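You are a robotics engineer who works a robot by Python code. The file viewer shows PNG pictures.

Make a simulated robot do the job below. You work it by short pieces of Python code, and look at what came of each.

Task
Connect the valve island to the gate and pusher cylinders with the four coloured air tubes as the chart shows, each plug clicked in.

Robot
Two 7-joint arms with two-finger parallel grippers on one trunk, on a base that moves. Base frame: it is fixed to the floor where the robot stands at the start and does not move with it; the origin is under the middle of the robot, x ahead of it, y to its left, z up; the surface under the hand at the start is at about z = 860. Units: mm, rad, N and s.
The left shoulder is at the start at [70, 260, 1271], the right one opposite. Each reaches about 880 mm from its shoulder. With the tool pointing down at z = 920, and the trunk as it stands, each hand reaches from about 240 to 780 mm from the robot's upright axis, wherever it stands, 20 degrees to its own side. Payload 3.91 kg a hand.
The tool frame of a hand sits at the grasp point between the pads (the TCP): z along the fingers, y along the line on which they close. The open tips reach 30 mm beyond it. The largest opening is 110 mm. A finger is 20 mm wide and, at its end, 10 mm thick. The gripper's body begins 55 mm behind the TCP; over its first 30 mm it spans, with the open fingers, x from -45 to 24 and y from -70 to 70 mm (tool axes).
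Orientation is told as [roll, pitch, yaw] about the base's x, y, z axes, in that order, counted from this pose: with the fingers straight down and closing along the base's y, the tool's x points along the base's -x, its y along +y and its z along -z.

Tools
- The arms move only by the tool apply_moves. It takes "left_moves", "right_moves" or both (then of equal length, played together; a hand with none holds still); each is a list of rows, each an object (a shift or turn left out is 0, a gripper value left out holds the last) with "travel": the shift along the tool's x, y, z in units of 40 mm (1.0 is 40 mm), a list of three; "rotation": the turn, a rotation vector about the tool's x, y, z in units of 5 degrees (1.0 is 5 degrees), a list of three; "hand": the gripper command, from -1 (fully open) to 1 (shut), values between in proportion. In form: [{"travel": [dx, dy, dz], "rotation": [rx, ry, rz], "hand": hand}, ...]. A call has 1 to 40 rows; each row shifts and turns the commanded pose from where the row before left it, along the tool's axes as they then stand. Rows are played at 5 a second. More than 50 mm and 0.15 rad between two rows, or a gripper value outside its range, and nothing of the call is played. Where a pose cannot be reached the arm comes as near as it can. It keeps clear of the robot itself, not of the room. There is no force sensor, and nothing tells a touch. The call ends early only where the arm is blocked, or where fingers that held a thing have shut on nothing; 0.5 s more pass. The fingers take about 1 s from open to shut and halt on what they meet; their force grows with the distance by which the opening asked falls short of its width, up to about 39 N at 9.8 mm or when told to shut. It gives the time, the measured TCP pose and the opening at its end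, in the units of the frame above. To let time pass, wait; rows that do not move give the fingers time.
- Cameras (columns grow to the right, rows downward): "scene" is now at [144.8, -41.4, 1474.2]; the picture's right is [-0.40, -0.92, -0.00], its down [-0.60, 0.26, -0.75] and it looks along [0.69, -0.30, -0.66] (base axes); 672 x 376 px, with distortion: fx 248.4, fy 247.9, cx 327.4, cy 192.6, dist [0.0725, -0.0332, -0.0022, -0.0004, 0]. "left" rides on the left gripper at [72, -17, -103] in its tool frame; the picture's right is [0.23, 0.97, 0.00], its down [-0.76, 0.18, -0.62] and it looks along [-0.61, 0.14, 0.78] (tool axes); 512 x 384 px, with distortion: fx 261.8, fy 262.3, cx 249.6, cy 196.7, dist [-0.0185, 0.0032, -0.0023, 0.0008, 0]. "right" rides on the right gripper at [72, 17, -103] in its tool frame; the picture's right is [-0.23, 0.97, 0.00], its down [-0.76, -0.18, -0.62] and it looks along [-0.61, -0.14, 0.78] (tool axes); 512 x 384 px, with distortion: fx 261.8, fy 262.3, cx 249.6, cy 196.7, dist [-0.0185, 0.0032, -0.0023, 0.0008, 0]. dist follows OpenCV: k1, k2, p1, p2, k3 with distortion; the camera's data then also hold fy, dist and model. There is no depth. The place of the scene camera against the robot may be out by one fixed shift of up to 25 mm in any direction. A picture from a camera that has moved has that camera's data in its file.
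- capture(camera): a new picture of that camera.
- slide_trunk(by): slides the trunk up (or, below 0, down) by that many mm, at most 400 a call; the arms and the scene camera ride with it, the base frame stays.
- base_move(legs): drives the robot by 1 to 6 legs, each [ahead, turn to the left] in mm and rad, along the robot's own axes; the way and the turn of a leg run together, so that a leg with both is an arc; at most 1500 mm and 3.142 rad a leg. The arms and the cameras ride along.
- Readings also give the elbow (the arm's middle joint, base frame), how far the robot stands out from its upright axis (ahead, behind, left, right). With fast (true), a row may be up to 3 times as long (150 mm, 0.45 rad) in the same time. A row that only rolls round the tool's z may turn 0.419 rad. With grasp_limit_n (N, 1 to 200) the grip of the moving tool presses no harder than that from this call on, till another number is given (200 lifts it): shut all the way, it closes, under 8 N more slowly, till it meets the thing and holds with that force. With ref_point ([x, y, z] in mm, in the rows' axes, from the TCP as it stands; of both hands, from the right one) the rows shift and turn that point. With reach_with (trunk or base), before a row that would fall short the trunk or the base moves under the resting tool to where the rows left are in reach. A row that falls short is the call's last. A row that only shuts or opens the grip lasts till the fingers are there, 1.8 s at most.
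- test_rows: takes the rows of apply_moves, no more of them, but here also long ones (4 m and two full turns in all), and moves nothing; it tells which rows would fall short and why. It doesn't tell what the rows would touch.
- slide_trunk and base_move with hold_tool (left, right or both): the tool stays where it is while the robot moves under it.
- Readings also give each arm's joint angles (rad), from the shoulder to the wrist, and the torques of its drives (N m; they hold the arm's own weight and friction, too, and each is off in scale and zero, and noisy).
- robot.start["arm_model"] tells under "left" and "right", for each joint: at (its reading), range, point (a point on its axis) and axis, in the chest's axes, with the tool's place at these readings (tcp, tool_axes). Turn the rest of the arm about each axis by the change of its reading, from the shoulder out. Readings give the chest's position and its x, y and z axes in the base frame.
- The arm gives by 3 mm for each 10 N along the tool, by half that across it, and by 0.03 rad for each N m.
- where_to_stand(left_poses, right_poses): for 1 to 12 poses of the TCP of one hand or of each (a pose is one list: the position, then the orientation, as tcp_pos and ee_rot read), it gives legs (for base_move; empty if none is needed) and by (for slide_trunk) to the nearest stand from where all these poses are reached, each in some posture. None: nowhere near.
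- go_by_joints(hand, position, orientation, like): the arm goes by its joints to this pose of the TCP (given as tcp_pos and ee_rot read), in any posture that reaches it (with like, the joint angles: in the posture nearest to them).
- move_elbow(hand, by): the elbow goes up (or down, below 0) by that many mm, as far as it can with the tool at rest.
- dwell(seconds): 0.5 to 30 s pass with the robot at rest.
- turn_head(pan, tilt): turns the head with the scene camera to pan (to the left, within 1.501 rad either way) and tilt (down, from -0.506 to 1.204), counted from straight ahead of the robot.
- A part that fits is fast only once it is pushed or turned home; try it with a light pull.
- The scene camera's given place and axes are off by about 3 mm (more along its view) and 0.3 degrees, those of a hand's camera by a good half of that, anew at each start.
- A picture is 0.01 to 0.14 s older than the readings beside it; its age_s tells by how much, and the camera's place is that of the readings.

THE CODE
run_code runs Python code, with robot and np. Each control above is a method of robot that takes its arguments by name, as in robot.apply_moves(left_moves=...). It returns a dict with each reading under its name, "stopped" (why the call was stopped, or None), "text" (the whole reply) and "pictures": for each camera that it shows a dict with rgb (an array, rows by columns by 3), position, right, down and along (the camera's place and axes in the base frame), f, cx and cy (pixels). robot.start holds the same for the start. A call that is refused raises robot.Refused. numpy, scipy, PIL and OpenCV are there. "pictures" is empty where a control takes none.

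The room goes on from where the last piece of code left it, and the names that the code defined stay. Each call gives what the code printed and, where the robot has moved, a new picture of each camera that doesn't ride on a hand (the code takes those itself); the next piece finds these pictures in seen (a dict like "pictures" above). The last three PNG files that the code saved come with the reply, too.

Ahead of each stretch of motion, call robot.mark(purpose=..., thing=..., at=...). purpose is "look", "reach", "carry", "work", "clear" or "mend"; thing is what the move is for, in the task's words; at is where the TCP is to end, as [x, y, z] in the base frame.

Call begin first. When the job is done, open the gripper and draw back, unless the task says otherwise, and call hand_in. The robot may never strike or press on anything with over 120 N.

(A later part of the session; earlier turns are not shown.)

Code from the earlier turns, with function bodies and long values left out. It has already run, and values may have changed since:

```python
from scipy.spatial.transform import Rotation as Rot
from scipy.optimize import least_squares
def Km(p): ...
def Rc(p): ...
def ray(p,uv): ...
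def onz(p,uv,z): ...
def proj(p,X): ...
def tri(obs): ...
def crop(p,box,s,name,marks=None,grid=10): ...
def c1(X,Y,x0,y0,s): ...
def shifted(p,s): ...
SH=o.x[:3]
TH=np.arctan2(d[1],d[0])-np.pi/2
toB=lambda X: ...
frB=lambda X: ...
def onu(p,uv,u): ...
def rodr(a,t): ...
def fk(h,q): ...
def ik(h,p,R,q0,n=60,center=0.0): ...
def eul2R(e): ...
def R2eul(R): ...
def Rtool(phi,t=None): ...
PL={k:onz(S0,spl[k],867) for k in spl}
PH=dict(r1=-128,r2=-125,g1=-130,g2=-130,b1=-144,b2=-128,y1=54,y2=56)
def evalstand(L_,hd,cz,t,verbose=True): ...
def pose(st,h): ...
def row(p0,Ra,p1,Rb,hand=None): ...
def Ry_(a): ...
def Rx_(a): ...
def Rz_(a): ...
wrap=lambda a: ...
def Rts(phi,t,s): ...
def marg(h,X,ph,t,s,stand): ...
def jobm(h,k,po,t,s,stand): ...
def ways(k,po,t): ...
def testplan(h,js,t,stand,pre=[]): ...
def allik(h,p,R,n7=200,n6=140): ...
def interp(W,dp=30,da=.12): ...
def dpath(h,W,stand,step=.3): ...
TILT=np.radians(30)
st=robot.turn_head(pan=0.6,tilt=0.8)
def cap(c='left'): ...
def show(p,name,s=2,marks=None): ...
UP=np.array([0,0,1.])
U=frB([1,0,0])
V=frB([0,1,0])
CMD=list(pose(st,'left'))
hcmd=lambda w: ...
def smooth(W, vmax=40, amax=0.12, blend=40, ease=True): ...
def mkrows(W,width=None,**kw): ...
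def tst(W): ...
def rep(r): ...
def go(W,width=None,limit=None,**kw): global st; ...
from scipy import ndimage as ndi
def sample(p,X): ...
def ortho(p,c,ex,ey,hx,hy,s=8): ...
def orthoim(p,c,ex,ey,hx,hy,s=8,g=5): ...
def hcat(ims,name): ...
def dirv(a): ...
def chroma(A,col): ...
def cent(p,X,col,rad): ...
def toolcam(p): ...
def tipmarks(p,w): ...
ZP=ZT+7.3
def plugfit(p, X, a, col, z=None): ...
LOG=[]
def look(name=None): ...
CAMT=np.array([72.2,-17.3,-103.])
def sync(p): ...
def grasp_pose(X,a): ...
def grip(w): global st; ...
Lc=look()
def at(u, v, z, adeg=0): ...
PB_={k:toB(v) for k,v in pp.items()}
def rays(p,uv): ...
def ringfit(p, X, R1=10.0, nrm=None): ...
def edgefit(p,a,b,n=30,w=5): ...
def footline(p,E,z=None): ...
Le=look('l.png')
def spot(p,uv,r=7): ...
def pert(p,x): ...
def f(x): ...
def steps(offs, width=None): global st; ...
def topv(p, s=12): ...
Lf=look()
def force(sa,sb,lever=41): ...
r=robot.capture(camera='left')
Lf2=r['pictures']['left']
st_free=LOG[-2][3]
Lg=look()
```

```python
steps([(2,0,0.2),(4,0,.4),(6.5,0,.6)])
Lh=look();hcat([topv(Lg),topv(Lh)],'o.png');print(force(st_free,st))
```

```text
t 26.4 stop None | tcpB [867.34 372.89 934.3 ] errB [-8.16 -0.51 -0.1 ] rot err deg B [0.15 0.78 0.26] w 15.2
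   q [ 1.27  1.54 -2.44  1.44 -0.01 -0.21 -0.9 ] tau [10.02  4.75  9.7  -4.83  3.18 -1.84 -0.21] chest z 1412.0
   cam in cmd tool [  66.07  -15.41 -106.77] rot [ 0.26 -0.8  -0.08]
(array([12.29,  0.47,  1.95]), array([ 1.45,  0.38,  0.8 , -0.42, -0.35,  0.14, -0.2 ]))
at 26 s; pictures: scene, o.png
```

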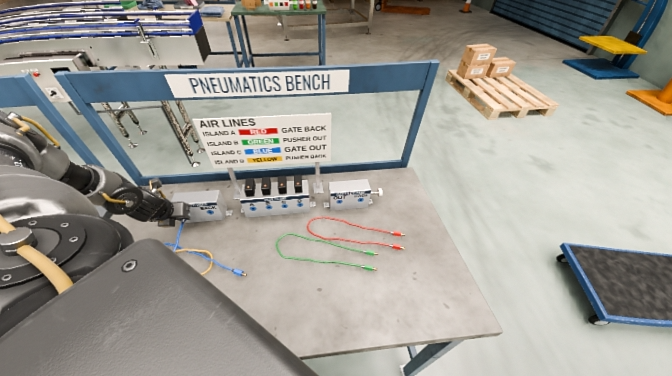

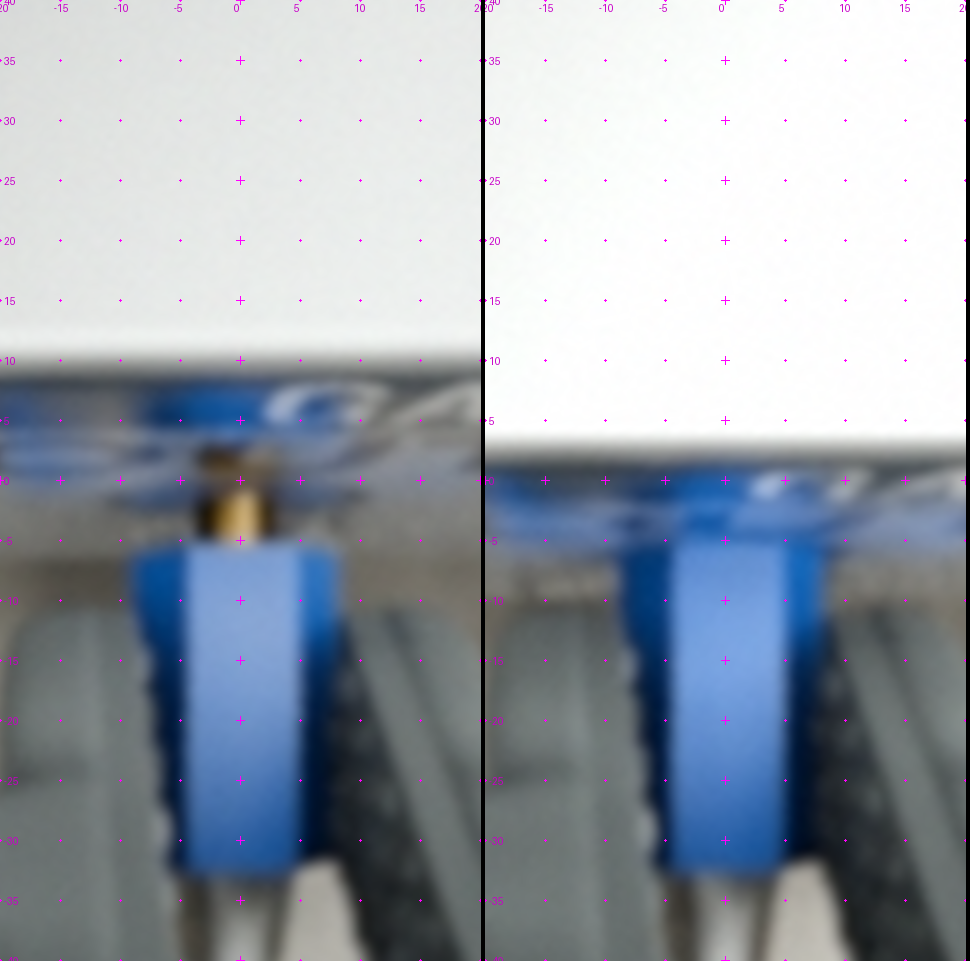

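```python
steps([(2,0,0)])
Li=look();print(force(st_free,st))
steps([(-6,0,-.4),(-11,0,-.6),(-15,0,-.6)])
Lj=look();print(force(st_free,st))
hcat([topv(Lh),topv(Li),topv(Lj)],'o.png')
```

```text
t 26.8 stop None | tcpB [867.39 373.02 934.4 ] errB [-10.11  -0.38   0.  ] rot err deg B [-0.05  0.95  0.14] w 15.2
   q [ 1.27  1.53 -2.44  1.43 -0.01 -0.2  -0.9 ] tau [10.89  4.72 10.73 -7.01  3.66 -2.5  -0.11] chest z 1409.4
   cam in cmd tool [  64.73  -15.38 -106.04] rot [ 0.07 -1.1  -0.02]
(array([17.74,  2.08, -0.46]), array([ 1.35,  0.47,  0.92, -0.63, -0.35,  0.22, -0.14]))
t 27.7 stop None | tcpB [866.93 372.82 933.6 ] errB [ 4.43 -0.58 -0.2 ] rot err deg B [ 0.1  -0.65  0.46] w 15.2
   q [ 1.25  1.55 -2.44  1.46  0.04 -0.25 -0.91] tau [ 2.45  5.95  2.12  2.12 -0.21  0.9  -0.14] chest z 1410.9
   cam in cmd tool [  73.18  -16.46 -101.39] rot [ 0.38  0.58 -0.23]
(array([-7.31, -1.56,  0.93]), array([ 0.94,  0.35,  0.01, -0.38, -0.09,  0.14, -0.08]))
at 28 s; pictures: scene, o.png
```

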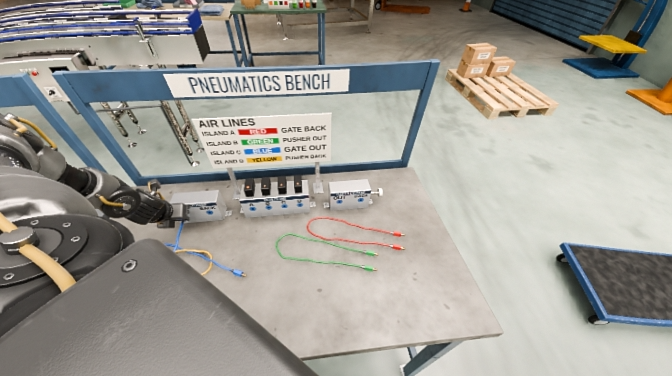

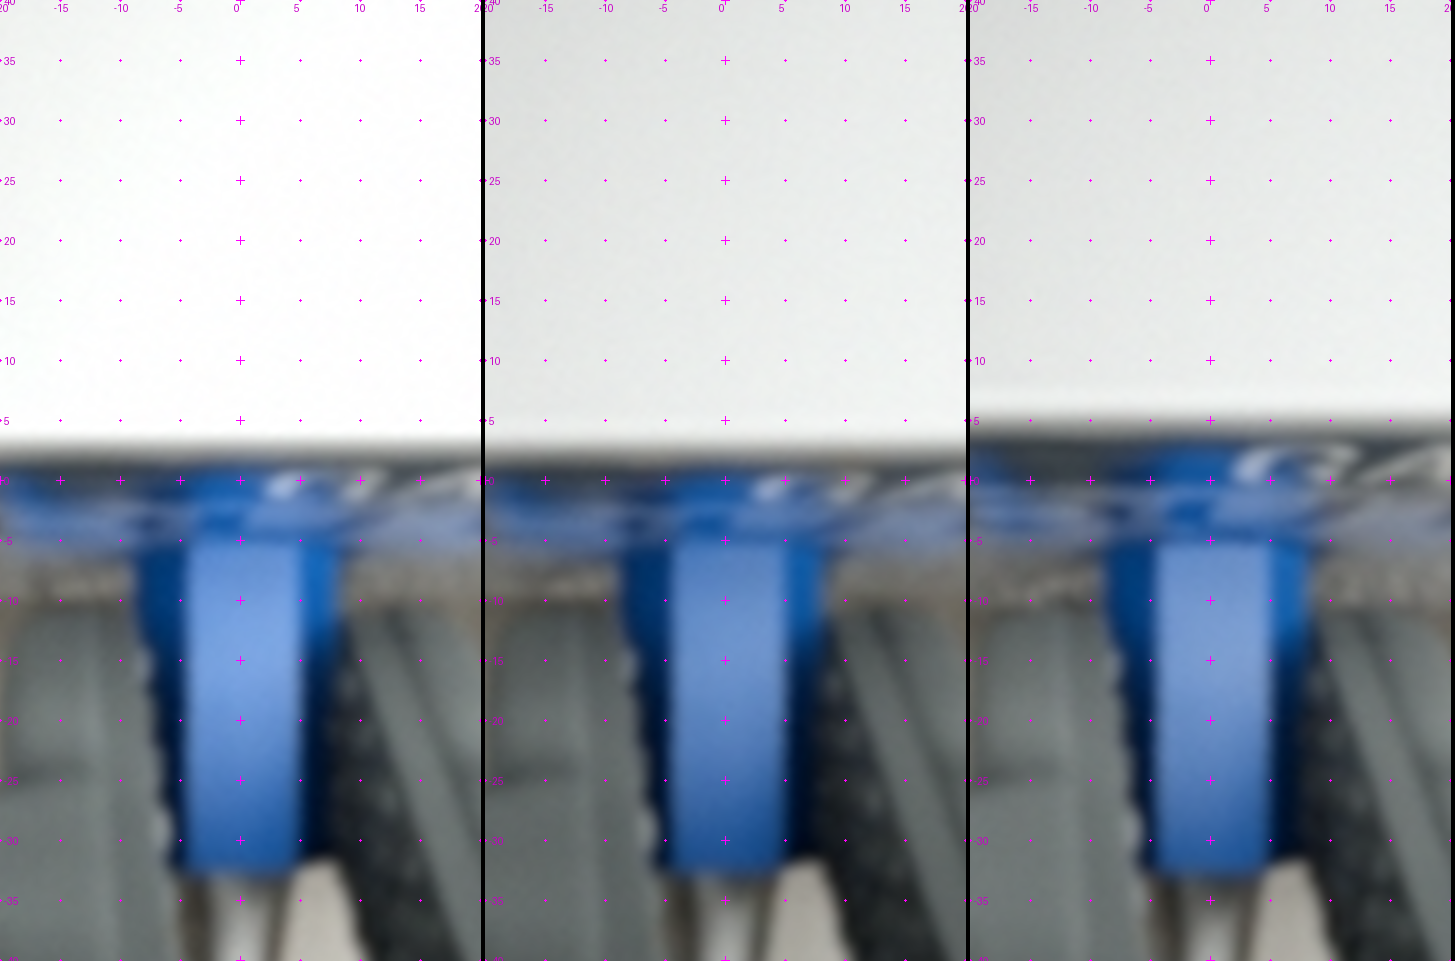

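```python
def release(du):
    global st
    p,R=CMD;p1=p+U*du
    st=robot.apply_moves(left_moves=[row(p,R,p1,R,hcmd(0)),dict(hand=hcmd(36))]);CMD[0]=p1;rep(st)
W1=at(760,320,1030,-15)
robot.mark(purpose="clear",thing="blue plug in gate cylinder OUT",at=list(map(float,W1[0])))
release(4.4)
go([at(855,373.4,955),W1],vmax=45,blend=24)
Lk=look('l.png')
```

```text
t 28.8 stop None | tcpB [867.2  373.48 933.2 ] errB [ 0.3   0.08 -0.6 ] rot err deg B [ 0.1  -0.31 -0.06] w 36.3
   q [ 1.25  1.54 -2.44  1.45  0.03 -0.24 -0.91] tau [ 4.27  6.13  4.27 -1.07  0.91 -0.13 -0.04] chest z 1409.9
7 rows t 30.6 stop None | tcpB [ 746.22  322.94 1053.5 ] errB [-0.26 -0.68 -1.  ] rot err deg B [ 0.22 -0.32  0.28] w 36.3
   q [ 1.15  2.02 -2.02  2.1  -0.23 -0.39 -1.33] tau [-1.72  6.7   6.9   1.43  0.93  0.06 -0.04] chest z 1410.7
   cam in cmd tool [  71.53  -15.34 -102.  ] rot [ 0.3   0.22 -0.07]
at 31 s; pictures: scene, l.png
```

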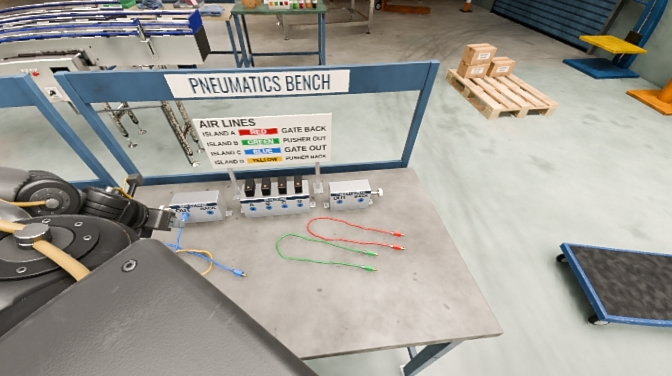

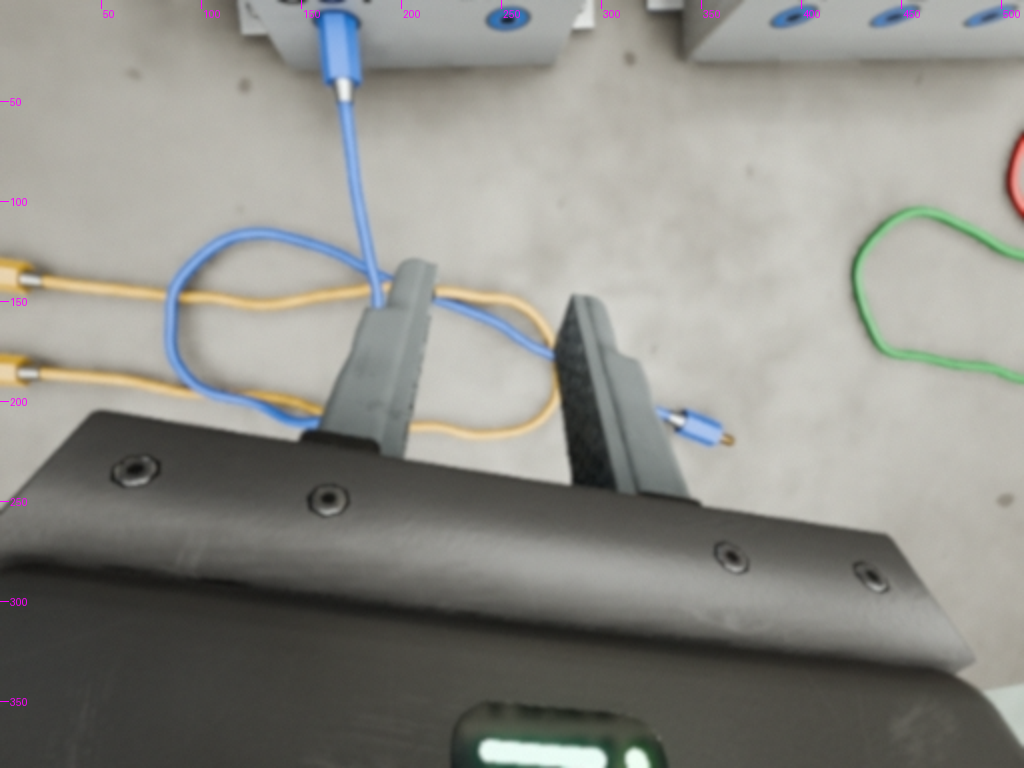

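```python
def sync(p=None):
    # blend of the tracked command, the TCP reading and the camera's pose
    p=LOG[-1][2] if p is None else p
    Rcam=Rc(p)@Rc(toolcam(p)).T;pm,Rm=pose(st,'left')
    R=Rot.from_matrix([Rcam,Rm,CMD[1]]).mean().as_matrix()
    CMD[:]=[.4*(p['position']-R@CAMT)+.4*pm+.2*CMD[0],R]
NAME=dict(g='green',b='blue',r='red',y='yellow')
def hover(k,via=[],hgt=65):
    G=grasp_pose(PL[k],np.radians(PH[k]))
    robot.mark(purpose="reach",thing=NAME[k[0]]+" air tube plug",at=list(map(float,G[0])))
    go(via+[(G[0]+UP*hgt,G[1])],width=38,vmax=48,amax=.14,blend=50)
    p=look('l.png');sync()
    X,a,wd,ln=plugfit(p,PL[k],np.radians(PH[k]),k[0]);print(k,toB(X),np.degrees(a),wd,ln);PL[k]=X;PH[k]=np.degrees(a)
    d=dirv(a);hcat([orthoim(p,X,np.cross(d,UP),d,35,40,10)],'o.png')
sync()
print(tst(ways('g1','B',TILT)+ways('g2','PO',TILT)))
hover('g1')
```

```text
every row is in reach
14 rows t 33.9 stop None | tcpB [ 702.84 -233.2   956.6 ] errB [-0.14 -2.68  0.6 ] rot err deg B [0.31 0.11 0.02] w 36.3
   q [ 1.29  0.67 -1.94  1.57 -0.53 -0.05 -1.91] tau [19.61  1.57  8.53  2.1   1.1   0.2  -0.01] chest z 1409.6
   cam in cmd tool [  74.79  -16.44 -102.54] rot [-0.13 -0.2  -0.09]
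g1 [ 700.09 -242.19  866.3 ] -131.2585392915786 18.28472222222222 26.576148879605014
at 34 s; pictures: scene, l.png, o.png
```

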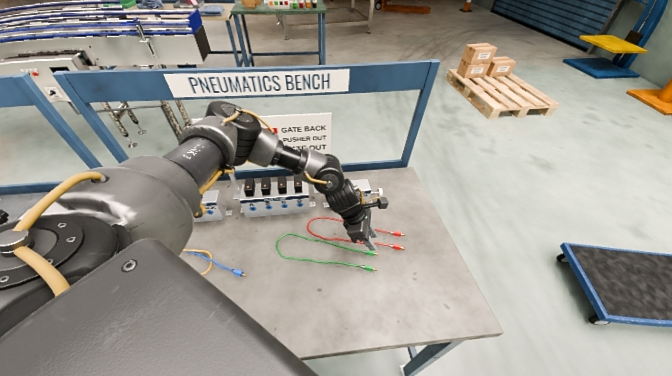

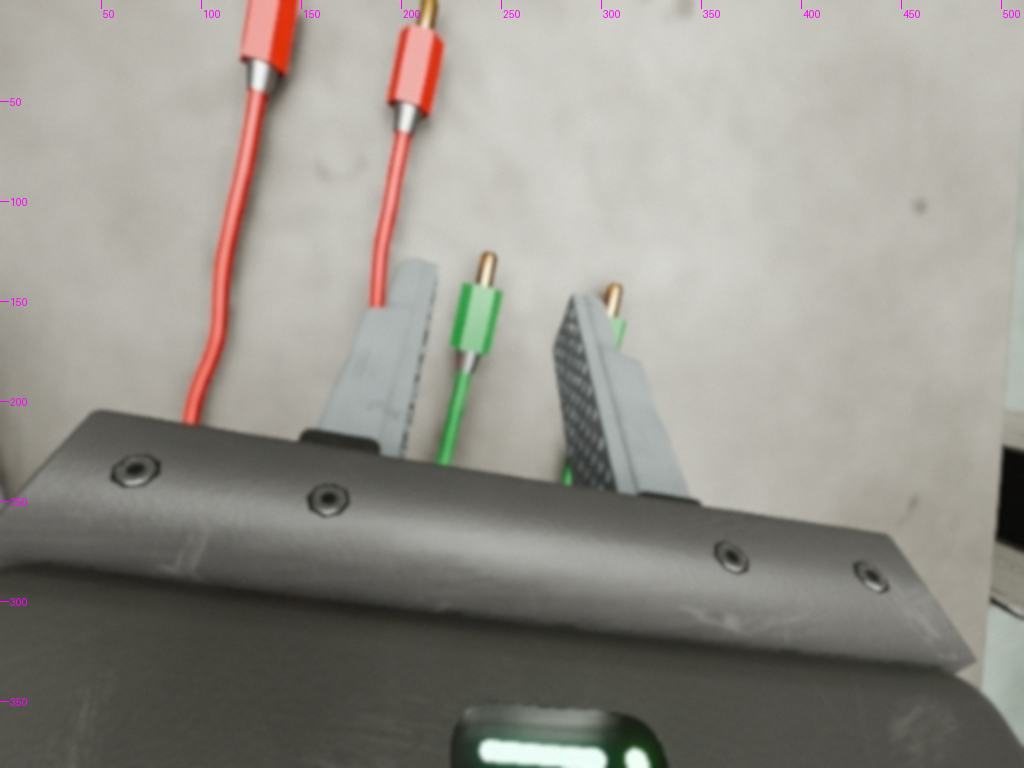

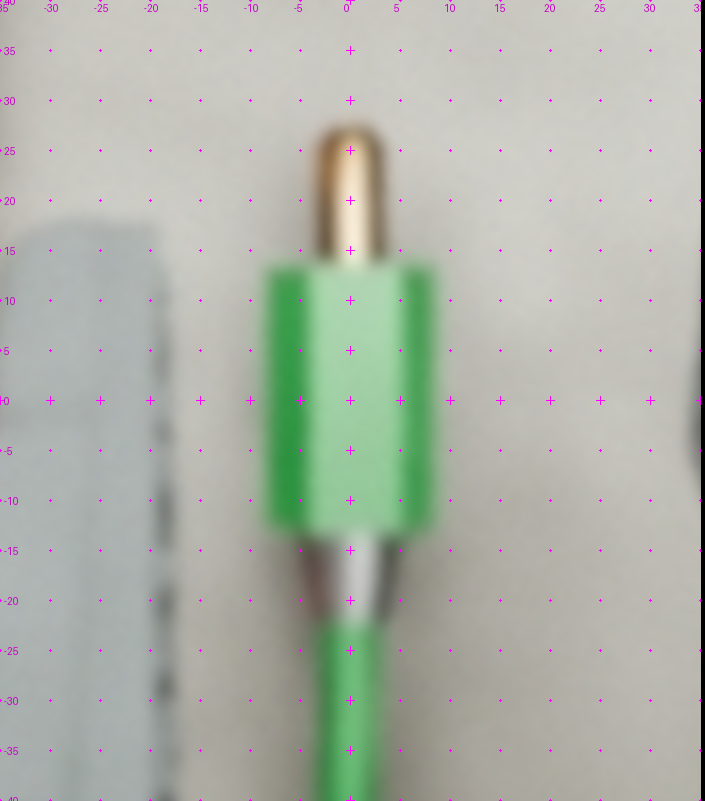

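```python
def zest():
    p=LOG[-1][2];Rcam=Rc(p)@Rc(toolcam(p)).T
    return np.array([pose(st,'left')[0][2],(p['position']-Rcam@CAMT)[2],CMD[0][2]])
def pick(k):
    global ZG
    G=grasp_pose(PL[k],np.radians(PH[k]));G=(G[0]+dirv(np.radians(PH[k]))*.7,G[1])
    go([G],vmax=33);grip(0)
    p=look();print(zest());ZG=zest().mean();hcat([topv(Lc),topv(p)],'o.png');return p
Lp=pick('g1')
```

```text
4 rows t 35.2 stop None | tcpB [ 705.5  -228.25  891.5 ] errB [1.29 1.29 0.5 ] rot err deg B [-0.28 -0.22  0.25] w 36.3
   q [ 1.16  0.6  -1.96  1.38 -0.42  0.   -2.03] tau [18.4   0.91  7.    1.87  0.72  0.38 -0.11] chest z 1410.5
t 35.9 stop None | tcpB [ 703.51 -227.91  890.1 ] errB [-0.7   1.63 -0.9 ] rot err deg B [-0.25 -0.13  0.19] w 15.4
   q [ 1.16  0.6  -1.96  1.38 -0.42  0.01 -2.03] tau [19.34  2.12  7.01  1.57  0.97 -0.11 -0.07] chest z 1410.4
   cam in cmd tool [  70.21  -16.72 -103.8 ] rot [ 0.13  0.19 -0.  ]
[890.1  890.63 891.  ]
at 36 s; pictures: scene, o.png
```

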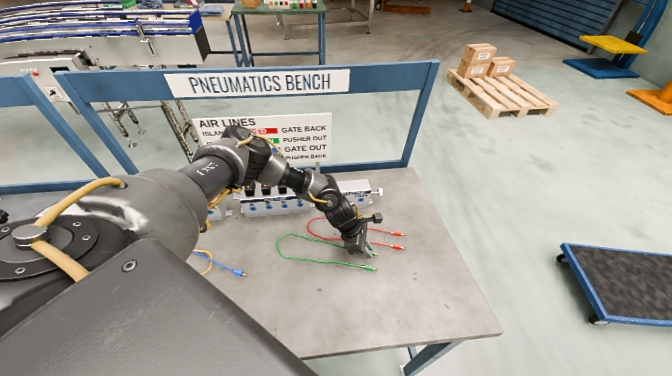

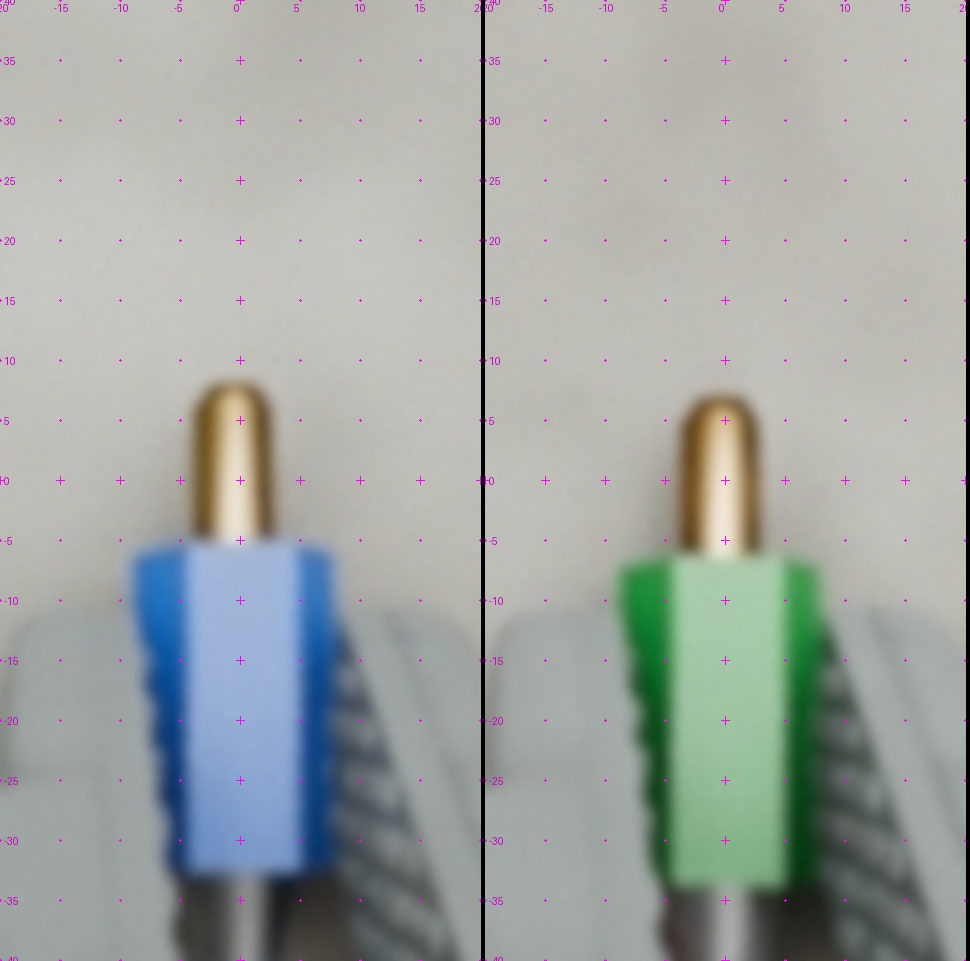

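```python
UF=894.5
Rt0=Rtool(0);TC=Rt0.T@np.array([34,0,-24.0]);TX=Rt0.T@np.array([0,-1.,0]);TY=Rt0.T@np.array([1.,0,0])
def measure(p,gap=20):
    A,xs,ys=ortho(toolcam(p),TC,TX,TY,20,45,8)
    C=chroma(A,'b');m=(np.abs(ys-(8+gap))<9)[:,None]&(np.abs(xs)<18)[None]
    hi=np.percentile(C[m],97);lo=np.percentile(C[m],30);M=(C>(hi+lo)/2)&m
    lab,n=ndi.label(M);M=ndi.binary_fill_holes(lab==1+np.argmax(ndi.sum(M,lab,range(1,n+1))));yy,xx=np.nonzero(M)
    px,py,pw=xs[xx].mean(),ys[yy].mean()-.3,4*xs[xx].std()
    B=A[...,2];prof=B[(ys>-2)&(ys<3)].mean(0);g=np.gradient(ndi.gaussian_filter1d(prof,2))
    l=xs[np.where((xs>-7)&(xs<-2),g,1e9).argmin()];r_=xs[np.where((xs>2)&(xs<7),g,-1e9).argmax()];sx=(l+r_)/2
    prof=B[:,np.abs(xs-sx)<1.5].mean(1);g=np.gradient(ndi.gaussian_filter1d(prof,2));ty=ys[np.where((ys>3)&(ys<13),g,1e9).argmin()]
    print('port x %.2f y %.2f width %.2f | stem x %.2f width %.2f tip %.2f'%(px,py,pw,sx,r_-l,ty))
    return px-sx,py-ty
def carry(k,po,via,what):
    global st_free,MEAS
    v=PB_[po][1]
    robot.mark(purpose="carry",thing=NAME[k[0]]+" air tube plug to "+what,at=list(map(float,at(UF-13,v,909)[0])))
    sync()
    go(via+[at(UF-28-20,v,909)],vmax=42,blend=50)
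    p=look('l.png');print(zest(),'want',ZG+42.9);st_free=st;sync();MEAS=measure(p);print(MEAS,toB(CMD[0]),toB(np.degrees(Rot.from_matrix(CMD[1]@Rtool(TH).T).as_rotvec())))
    hcat([topv(Lp),topv(p)],'o.png')
print(measure(Le,13))
carry('g1','B',[at(705,-238,925,-95),at(745,-110,965,-45),at(770,70,950,-5),at(805,90,915,0)],'island B')
```

```text
port x -1.68 y 21.33 width 19.17 | stem x -0.31 width 6.62 tip 8.00
(np.float64(-1.371625069586194), np.float64(13.328386528112823))
19 rows t 40.2 stop None | tcpB [833.75  89.98 932.  ] errB [ 1.25 -0.45 -1.5 ] rot err deg B [-0.3   0.21 -0.46] w 15.4
   q [ 1.1   1.18 -1.89  1.79 -0.61 -0.8  -0.48] tau [12.94  6.9   6.91  2.3   0.54 -0.46 -0.09] chest z 1408.1
   cam in cmd tool [  72.89  -17.19 -101.91] rot [-0.5  -0.22  0.21]
[932.   933.04 933.5 ] want 933.4768733874338
port x -2.94 y 29.44 width 18.64 | stem x -0.25 width 6.50 tip 6.88
(np.float64(-2.6888504040903842), np.float64(22.56982516905822)) [833.29  90.04 932.7 ] [-0.21  0.14 -0.3 ]
at 40 s; pictures: scene, l.png, o.png
```

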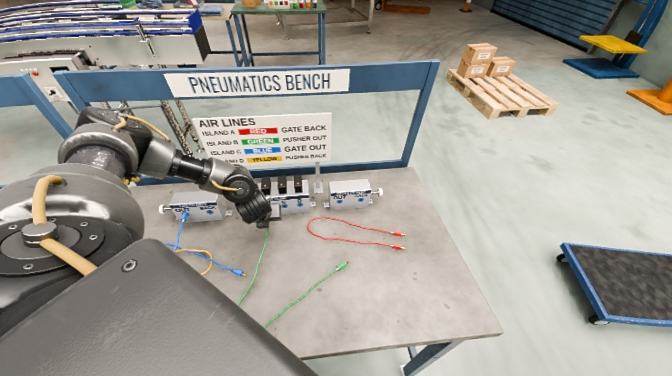

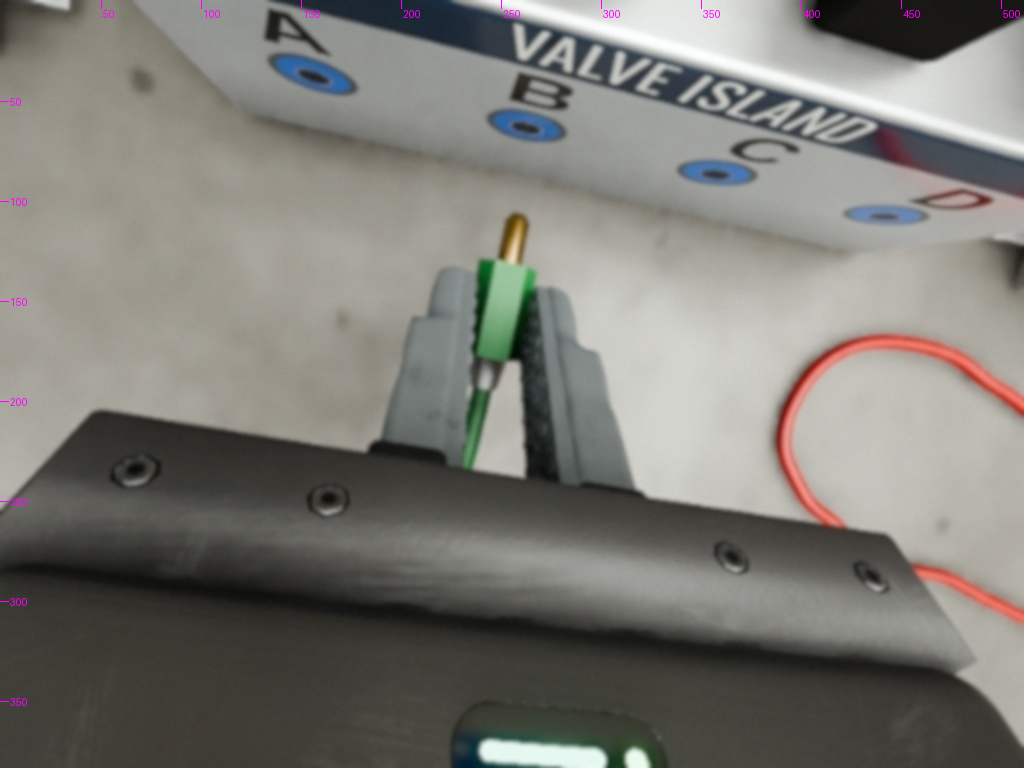

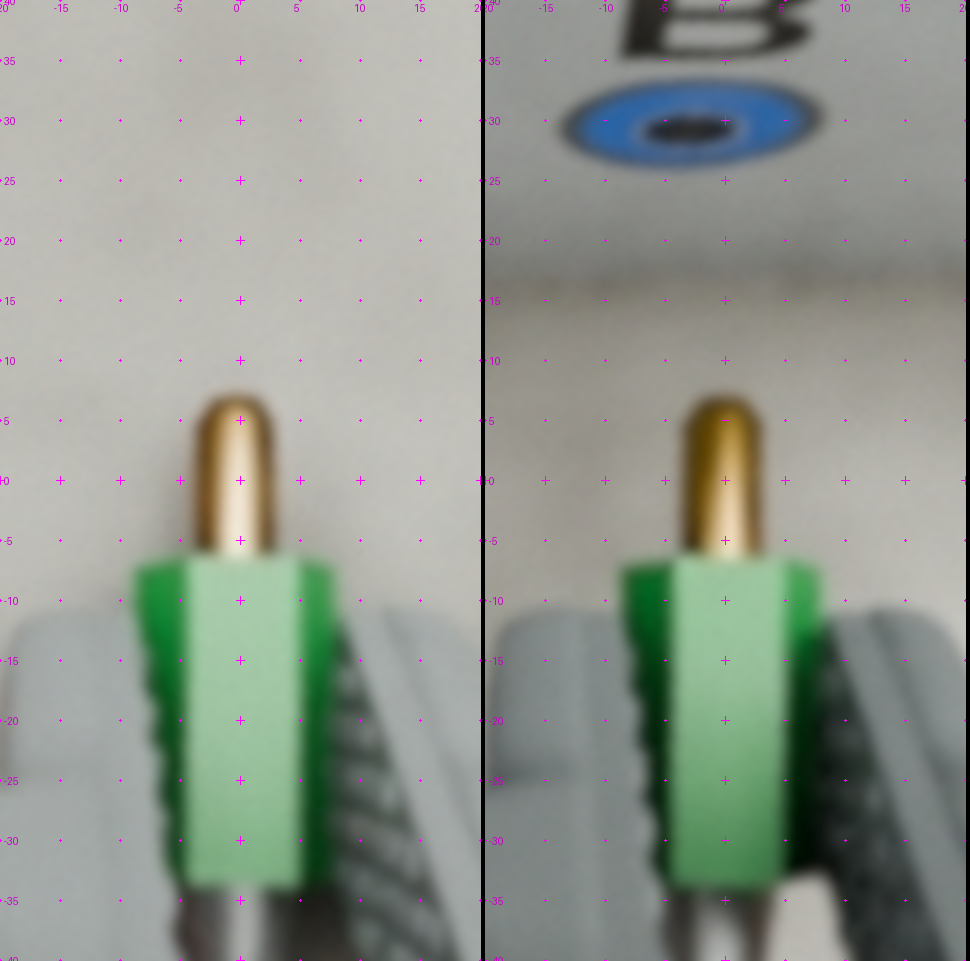

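```python
def spacing(p,a,b):
    X=[]
    for k in(a,b):
        uv=cent(p,frB([UF,PB_[k][1],909]),'b',13);X.append(onz(p,uv,p['position'][2]-150))
    return np.linalg.norm(X[0]-X[1])
print('spacing at 150 below cam',spacing(Le,'GO','GB'),spacing(LOG[-1][2],'A','C'))
def insert(k,what,press=10):
    global Lq
    dv=-MEAS[0];gap=MEAS[1];dz=ZG+42.9-CMD[0][2];print('dv,dz',dv,dz)
    assert abs(dv)<8 and abs(dz)<4 and 12<gap<30
    robot.mark(purpose="work",thing=NAME[k[0]]+" plug into "+what,at=list(map(float,CMD[0]+frB([gap+14,dv,dz]))))
    us=[gap*.4,gap*.72,gap-1,gap+3,gap+7,gap+11,gap+15,gap+19,gap+14+press-2,gap+14+press]
    steps([(u,dv*(.7 if i==0 else 1),dz+(.5 if u>gap+12 else 0)) for i,u in enumerate(us)])
    Lq=look();print(force(st_free,st));hcat([topv(Li),topv(Lq)],'o.png')
insert('g1','island B')
```

```text
spacing at 150 below cam 81.11878224446194 113.20978332301836
dv,dz 2.6888504040903842 0.7804065411313559
t 42.5 stop None | tcpB [869.63  92.32 935.8 ] errB [-10.24  -0.41   1.82] rot err deg B [0.06 1.27 0.04] w 15.4
   q [ 1.12  1.16 -1.86  1.65 -0.61 -0.66 -0.55] tau [21.05 12.15 11.69 -6.31  2.2  -3.77 -0.14] chest z 1410.7
   cam in cmd tool [  66.14  -15.68 -106.03] rot [-0.1  -1.11 -0.05]
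(array([20.31,  2.13,  0.28]), array([ 0.96,  0.28,  0.59, -0.71, -0.23,  0.3 , -0.1 ]))
at 43 s; pictures: scene, o.png
```

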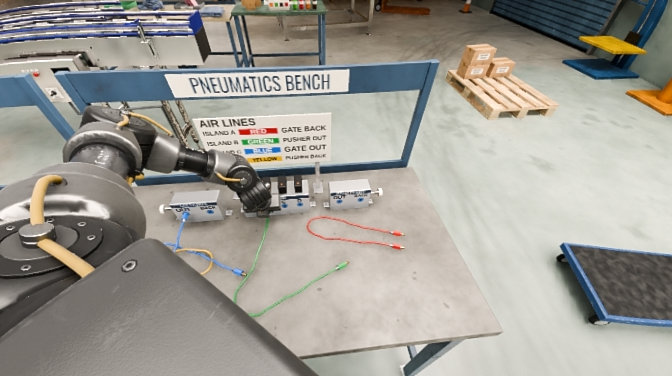

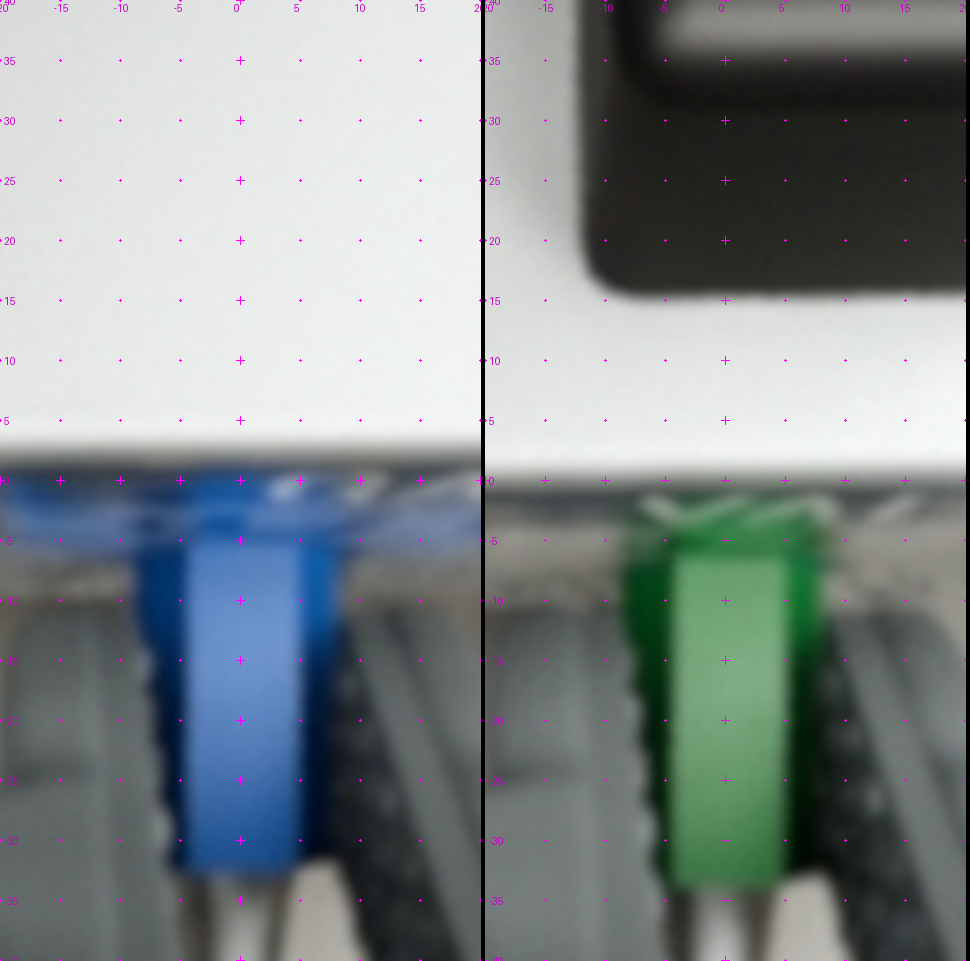

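```python
def pull():
    steps([(-6,0,-.3),(-11,0,-.5),(-15,0,-.5)])
    p=look();print(force(st_free,st));hcat([topv(Lq),topv(p)],'o.png')
pull()
def scene():
    p=cap('scene');return p
Sx=scene()
# scene shift at this stand, from free ports and the red plugs
kn=[(frB([UF,PB_[k][1]+1.5,909.5]),'b',16) for k in('GB','D','PO','PB')]+[(PL[k],'r',17) for k in('r1','r2')]
s0=Rz_(-1.113)@SH
uvs=[cent(shifted(Sx,s0),X,c,r_) for X,c,r_ in kn]
o=least_squares(lambda s:np.r_[(proj(shifted(Sx,s),np.array([k[0] for k in kn]))-uvs).ravel(),(s-s0)*.03],s0);SH2=o.x;print(s0,SH2,o.fun)
crop(Sx,(220,190,420,330),7,'a.png')
```

```text
t 43.5 stop None | tcpB [869.16  91.14 933.8 ] errB [ 4.29 -1.59  0.32] rot err deg B [-0.09 -0.34  0.47] w 15.4
   q [ 1.11  1.17 -1.86  1.68 -0.6  -0.72 -0.54] tau [11.01  5.79  5.71  2.89 -0.09  0.41 -0.15] chest z 1409.3
   cam in cmd tool [  75.36  -16.38 -100.16] rot [ 0.23  0.21 -0.38]
(array([-2.17, -0.1 , -3.63]), array([ 0.4 , -0.15,  0.3 , -0.28, -0.15,  0.08, -0.06]))
[  8.9    8.63 -10.04] [ -4.61  12.9  -12.23] [-0.16  0.48 -0.16  0.53 -0.28  0.41 -0.12  0.44  0.31 -0.87  0.39 -0.84 -0.41  0.13 -0.07]
at 43 s; pictures: scene, o.png, a.png
```

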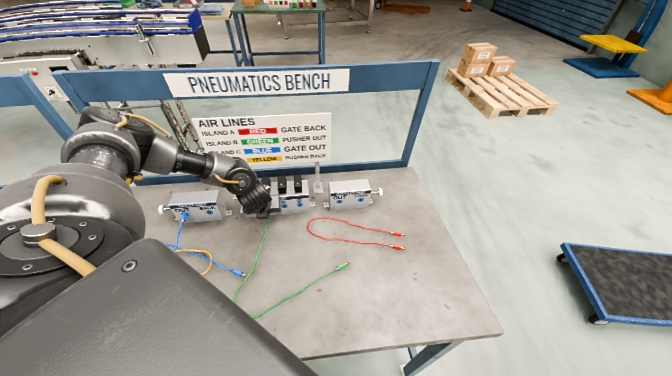

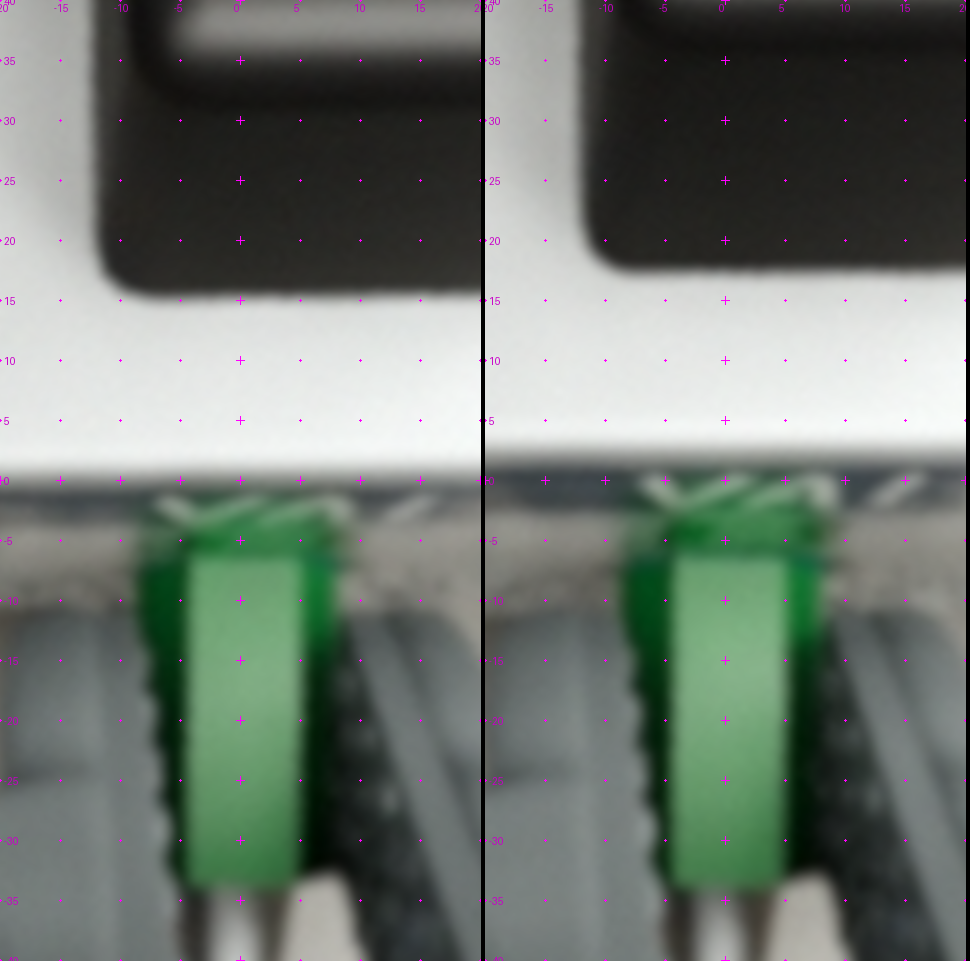

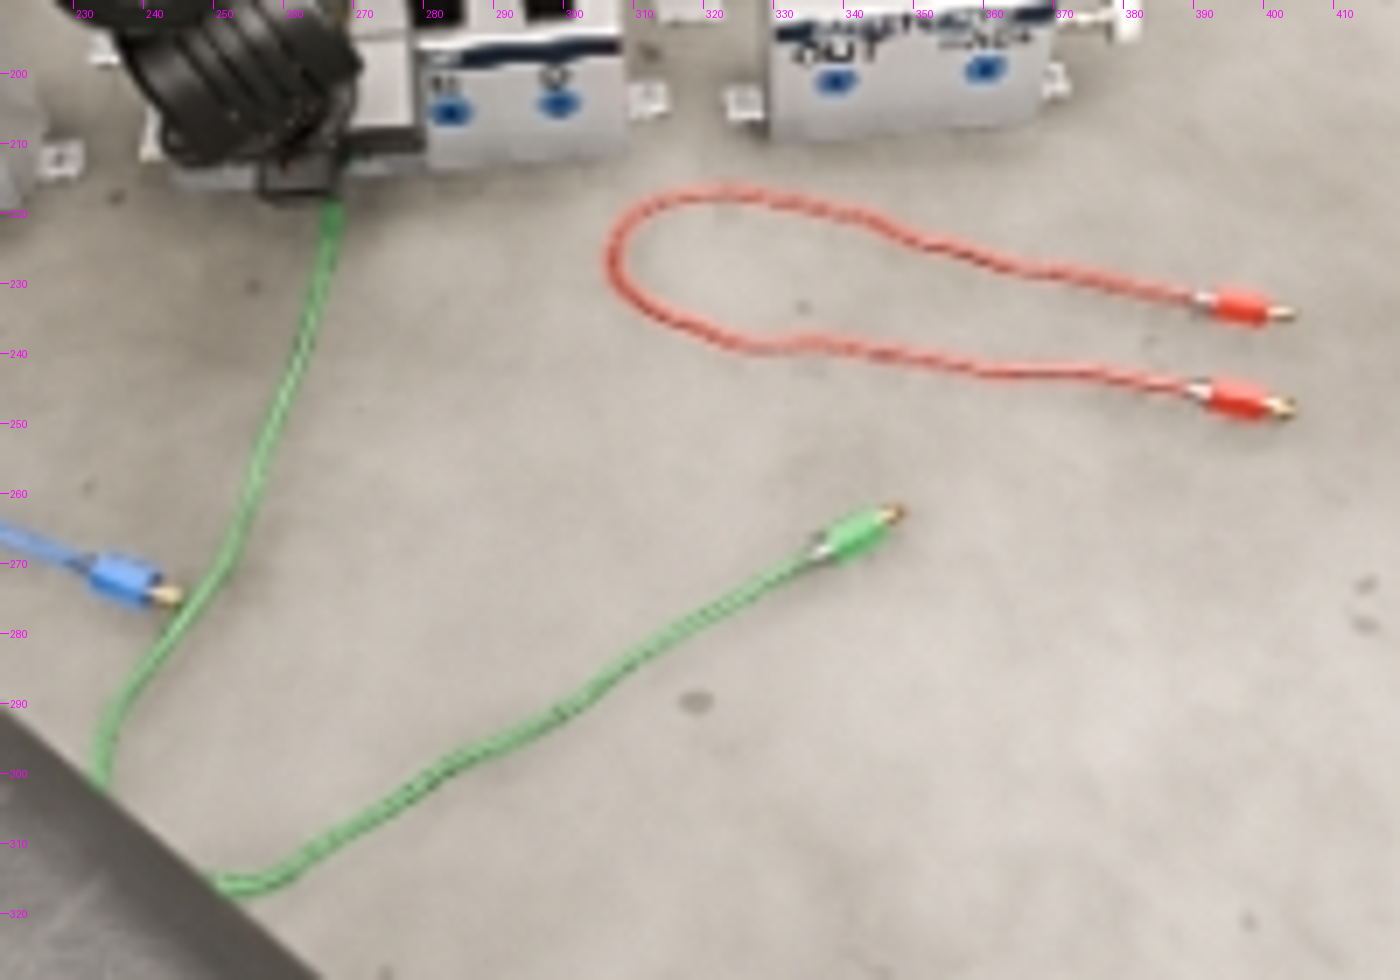

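```python
def locate(k,p,uv_tail,uv_tip):
    a=onz(p,uv_tail,ZP);b=onz(p,uv_tip,ZP);d=(b-a)/np.linalg.norm(b-a);X=(a+b)/2-d*2.5
    PL[k]=onz(p,cent(p,X,k[0],16),ZP);PH[k]=np.degrees(np.arctan2(d[1],d[0]));print(k,toB(PL[k]),toB(X),PH[k]-np.degrees(TH),np.linalg.norm(b-a))
locate('g2',shifted(Sx,SH2),c1(808,556,220,190,7),c1(905,508,220,190,7))
steps([(-2.5,0,0)]);p=look();print(force(st_free,st));hcat([topv(Lq),topv(p)],'a.png')
e=toB(pose(st,'left')[0]-CMD[0])[0]
assert e>5.3
robot.mark(purpose="clear",thing="green plug in island B",at=list(map(float,at(850,92,965)[0])))
release(7)
hover('g2',via=[at(850,92,965),at(780,20,975,-20)])
```

```text
g2 [ 659.92 -144.27  866.3 ] [ 661.56 -142.36  866.3 ] -68.5911777749716 50.453807310860256
t 44.0 stop None | tcpB [868.93  91.16 933.6 ] errB [ 6.57 -1.58  0.12] rot err deg B [-0.04 -0.62  0.5 ] w 15.4
   q [ 1.11  1.17 -1.86  1.68 -0.59 -0.73 -0.54] tau [ 9.    6.08  4.63  4.24 -0.57  1.03 -0.13] chest z 1409.3
   cam in cmd tool [ 76.85 -15.67 -99.53] rot [ 0.15  0.56 -0.52]
(array([-6.42,  0.56, -3.34]), array([ 0.09,  0.43,  0.39, -0.21, -0.06,  0.14, -0.05]))
t 45.0 stop None | tcpB [868.63  91.35 933.5 ] errB [-0.73 -1.38  0.02] rot err deg B [-0.09 -0.11 -0.05] w 36.4
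   q [ 1.11  1.17 -1.86  1.67 -0.59 -0.7  -0.56] tau [12.73  6.82  7.51  1.53  0.46 -0.25 -0.05] chest z 1409.3
12 rows t 47.9 stop None | tcpB [ 655.84 -131.6   954.4 ] errB [ 1.03 -0.36 -1.6 ] rot err deg B [-0.07 -0.19  0.38] w 36.4
   q [ 1.11  0.88 -1.89  2.04 -0.45 -0.76 -1.38] tau [14.57  2.98  7.46  4.06  0.99  0.01 -0.06] chest z 1409.8
   cam in cmd tool [  73.13  -17.19 -103.27] rot [ 0.23  0.01 -0.24]
g2 [ 662.63 -141.7   866.3 ] -90.41938110424996 18.302083333333332 27.035856573705182
at 48 s; pictures: scene, a.png, l.png, o.png
```

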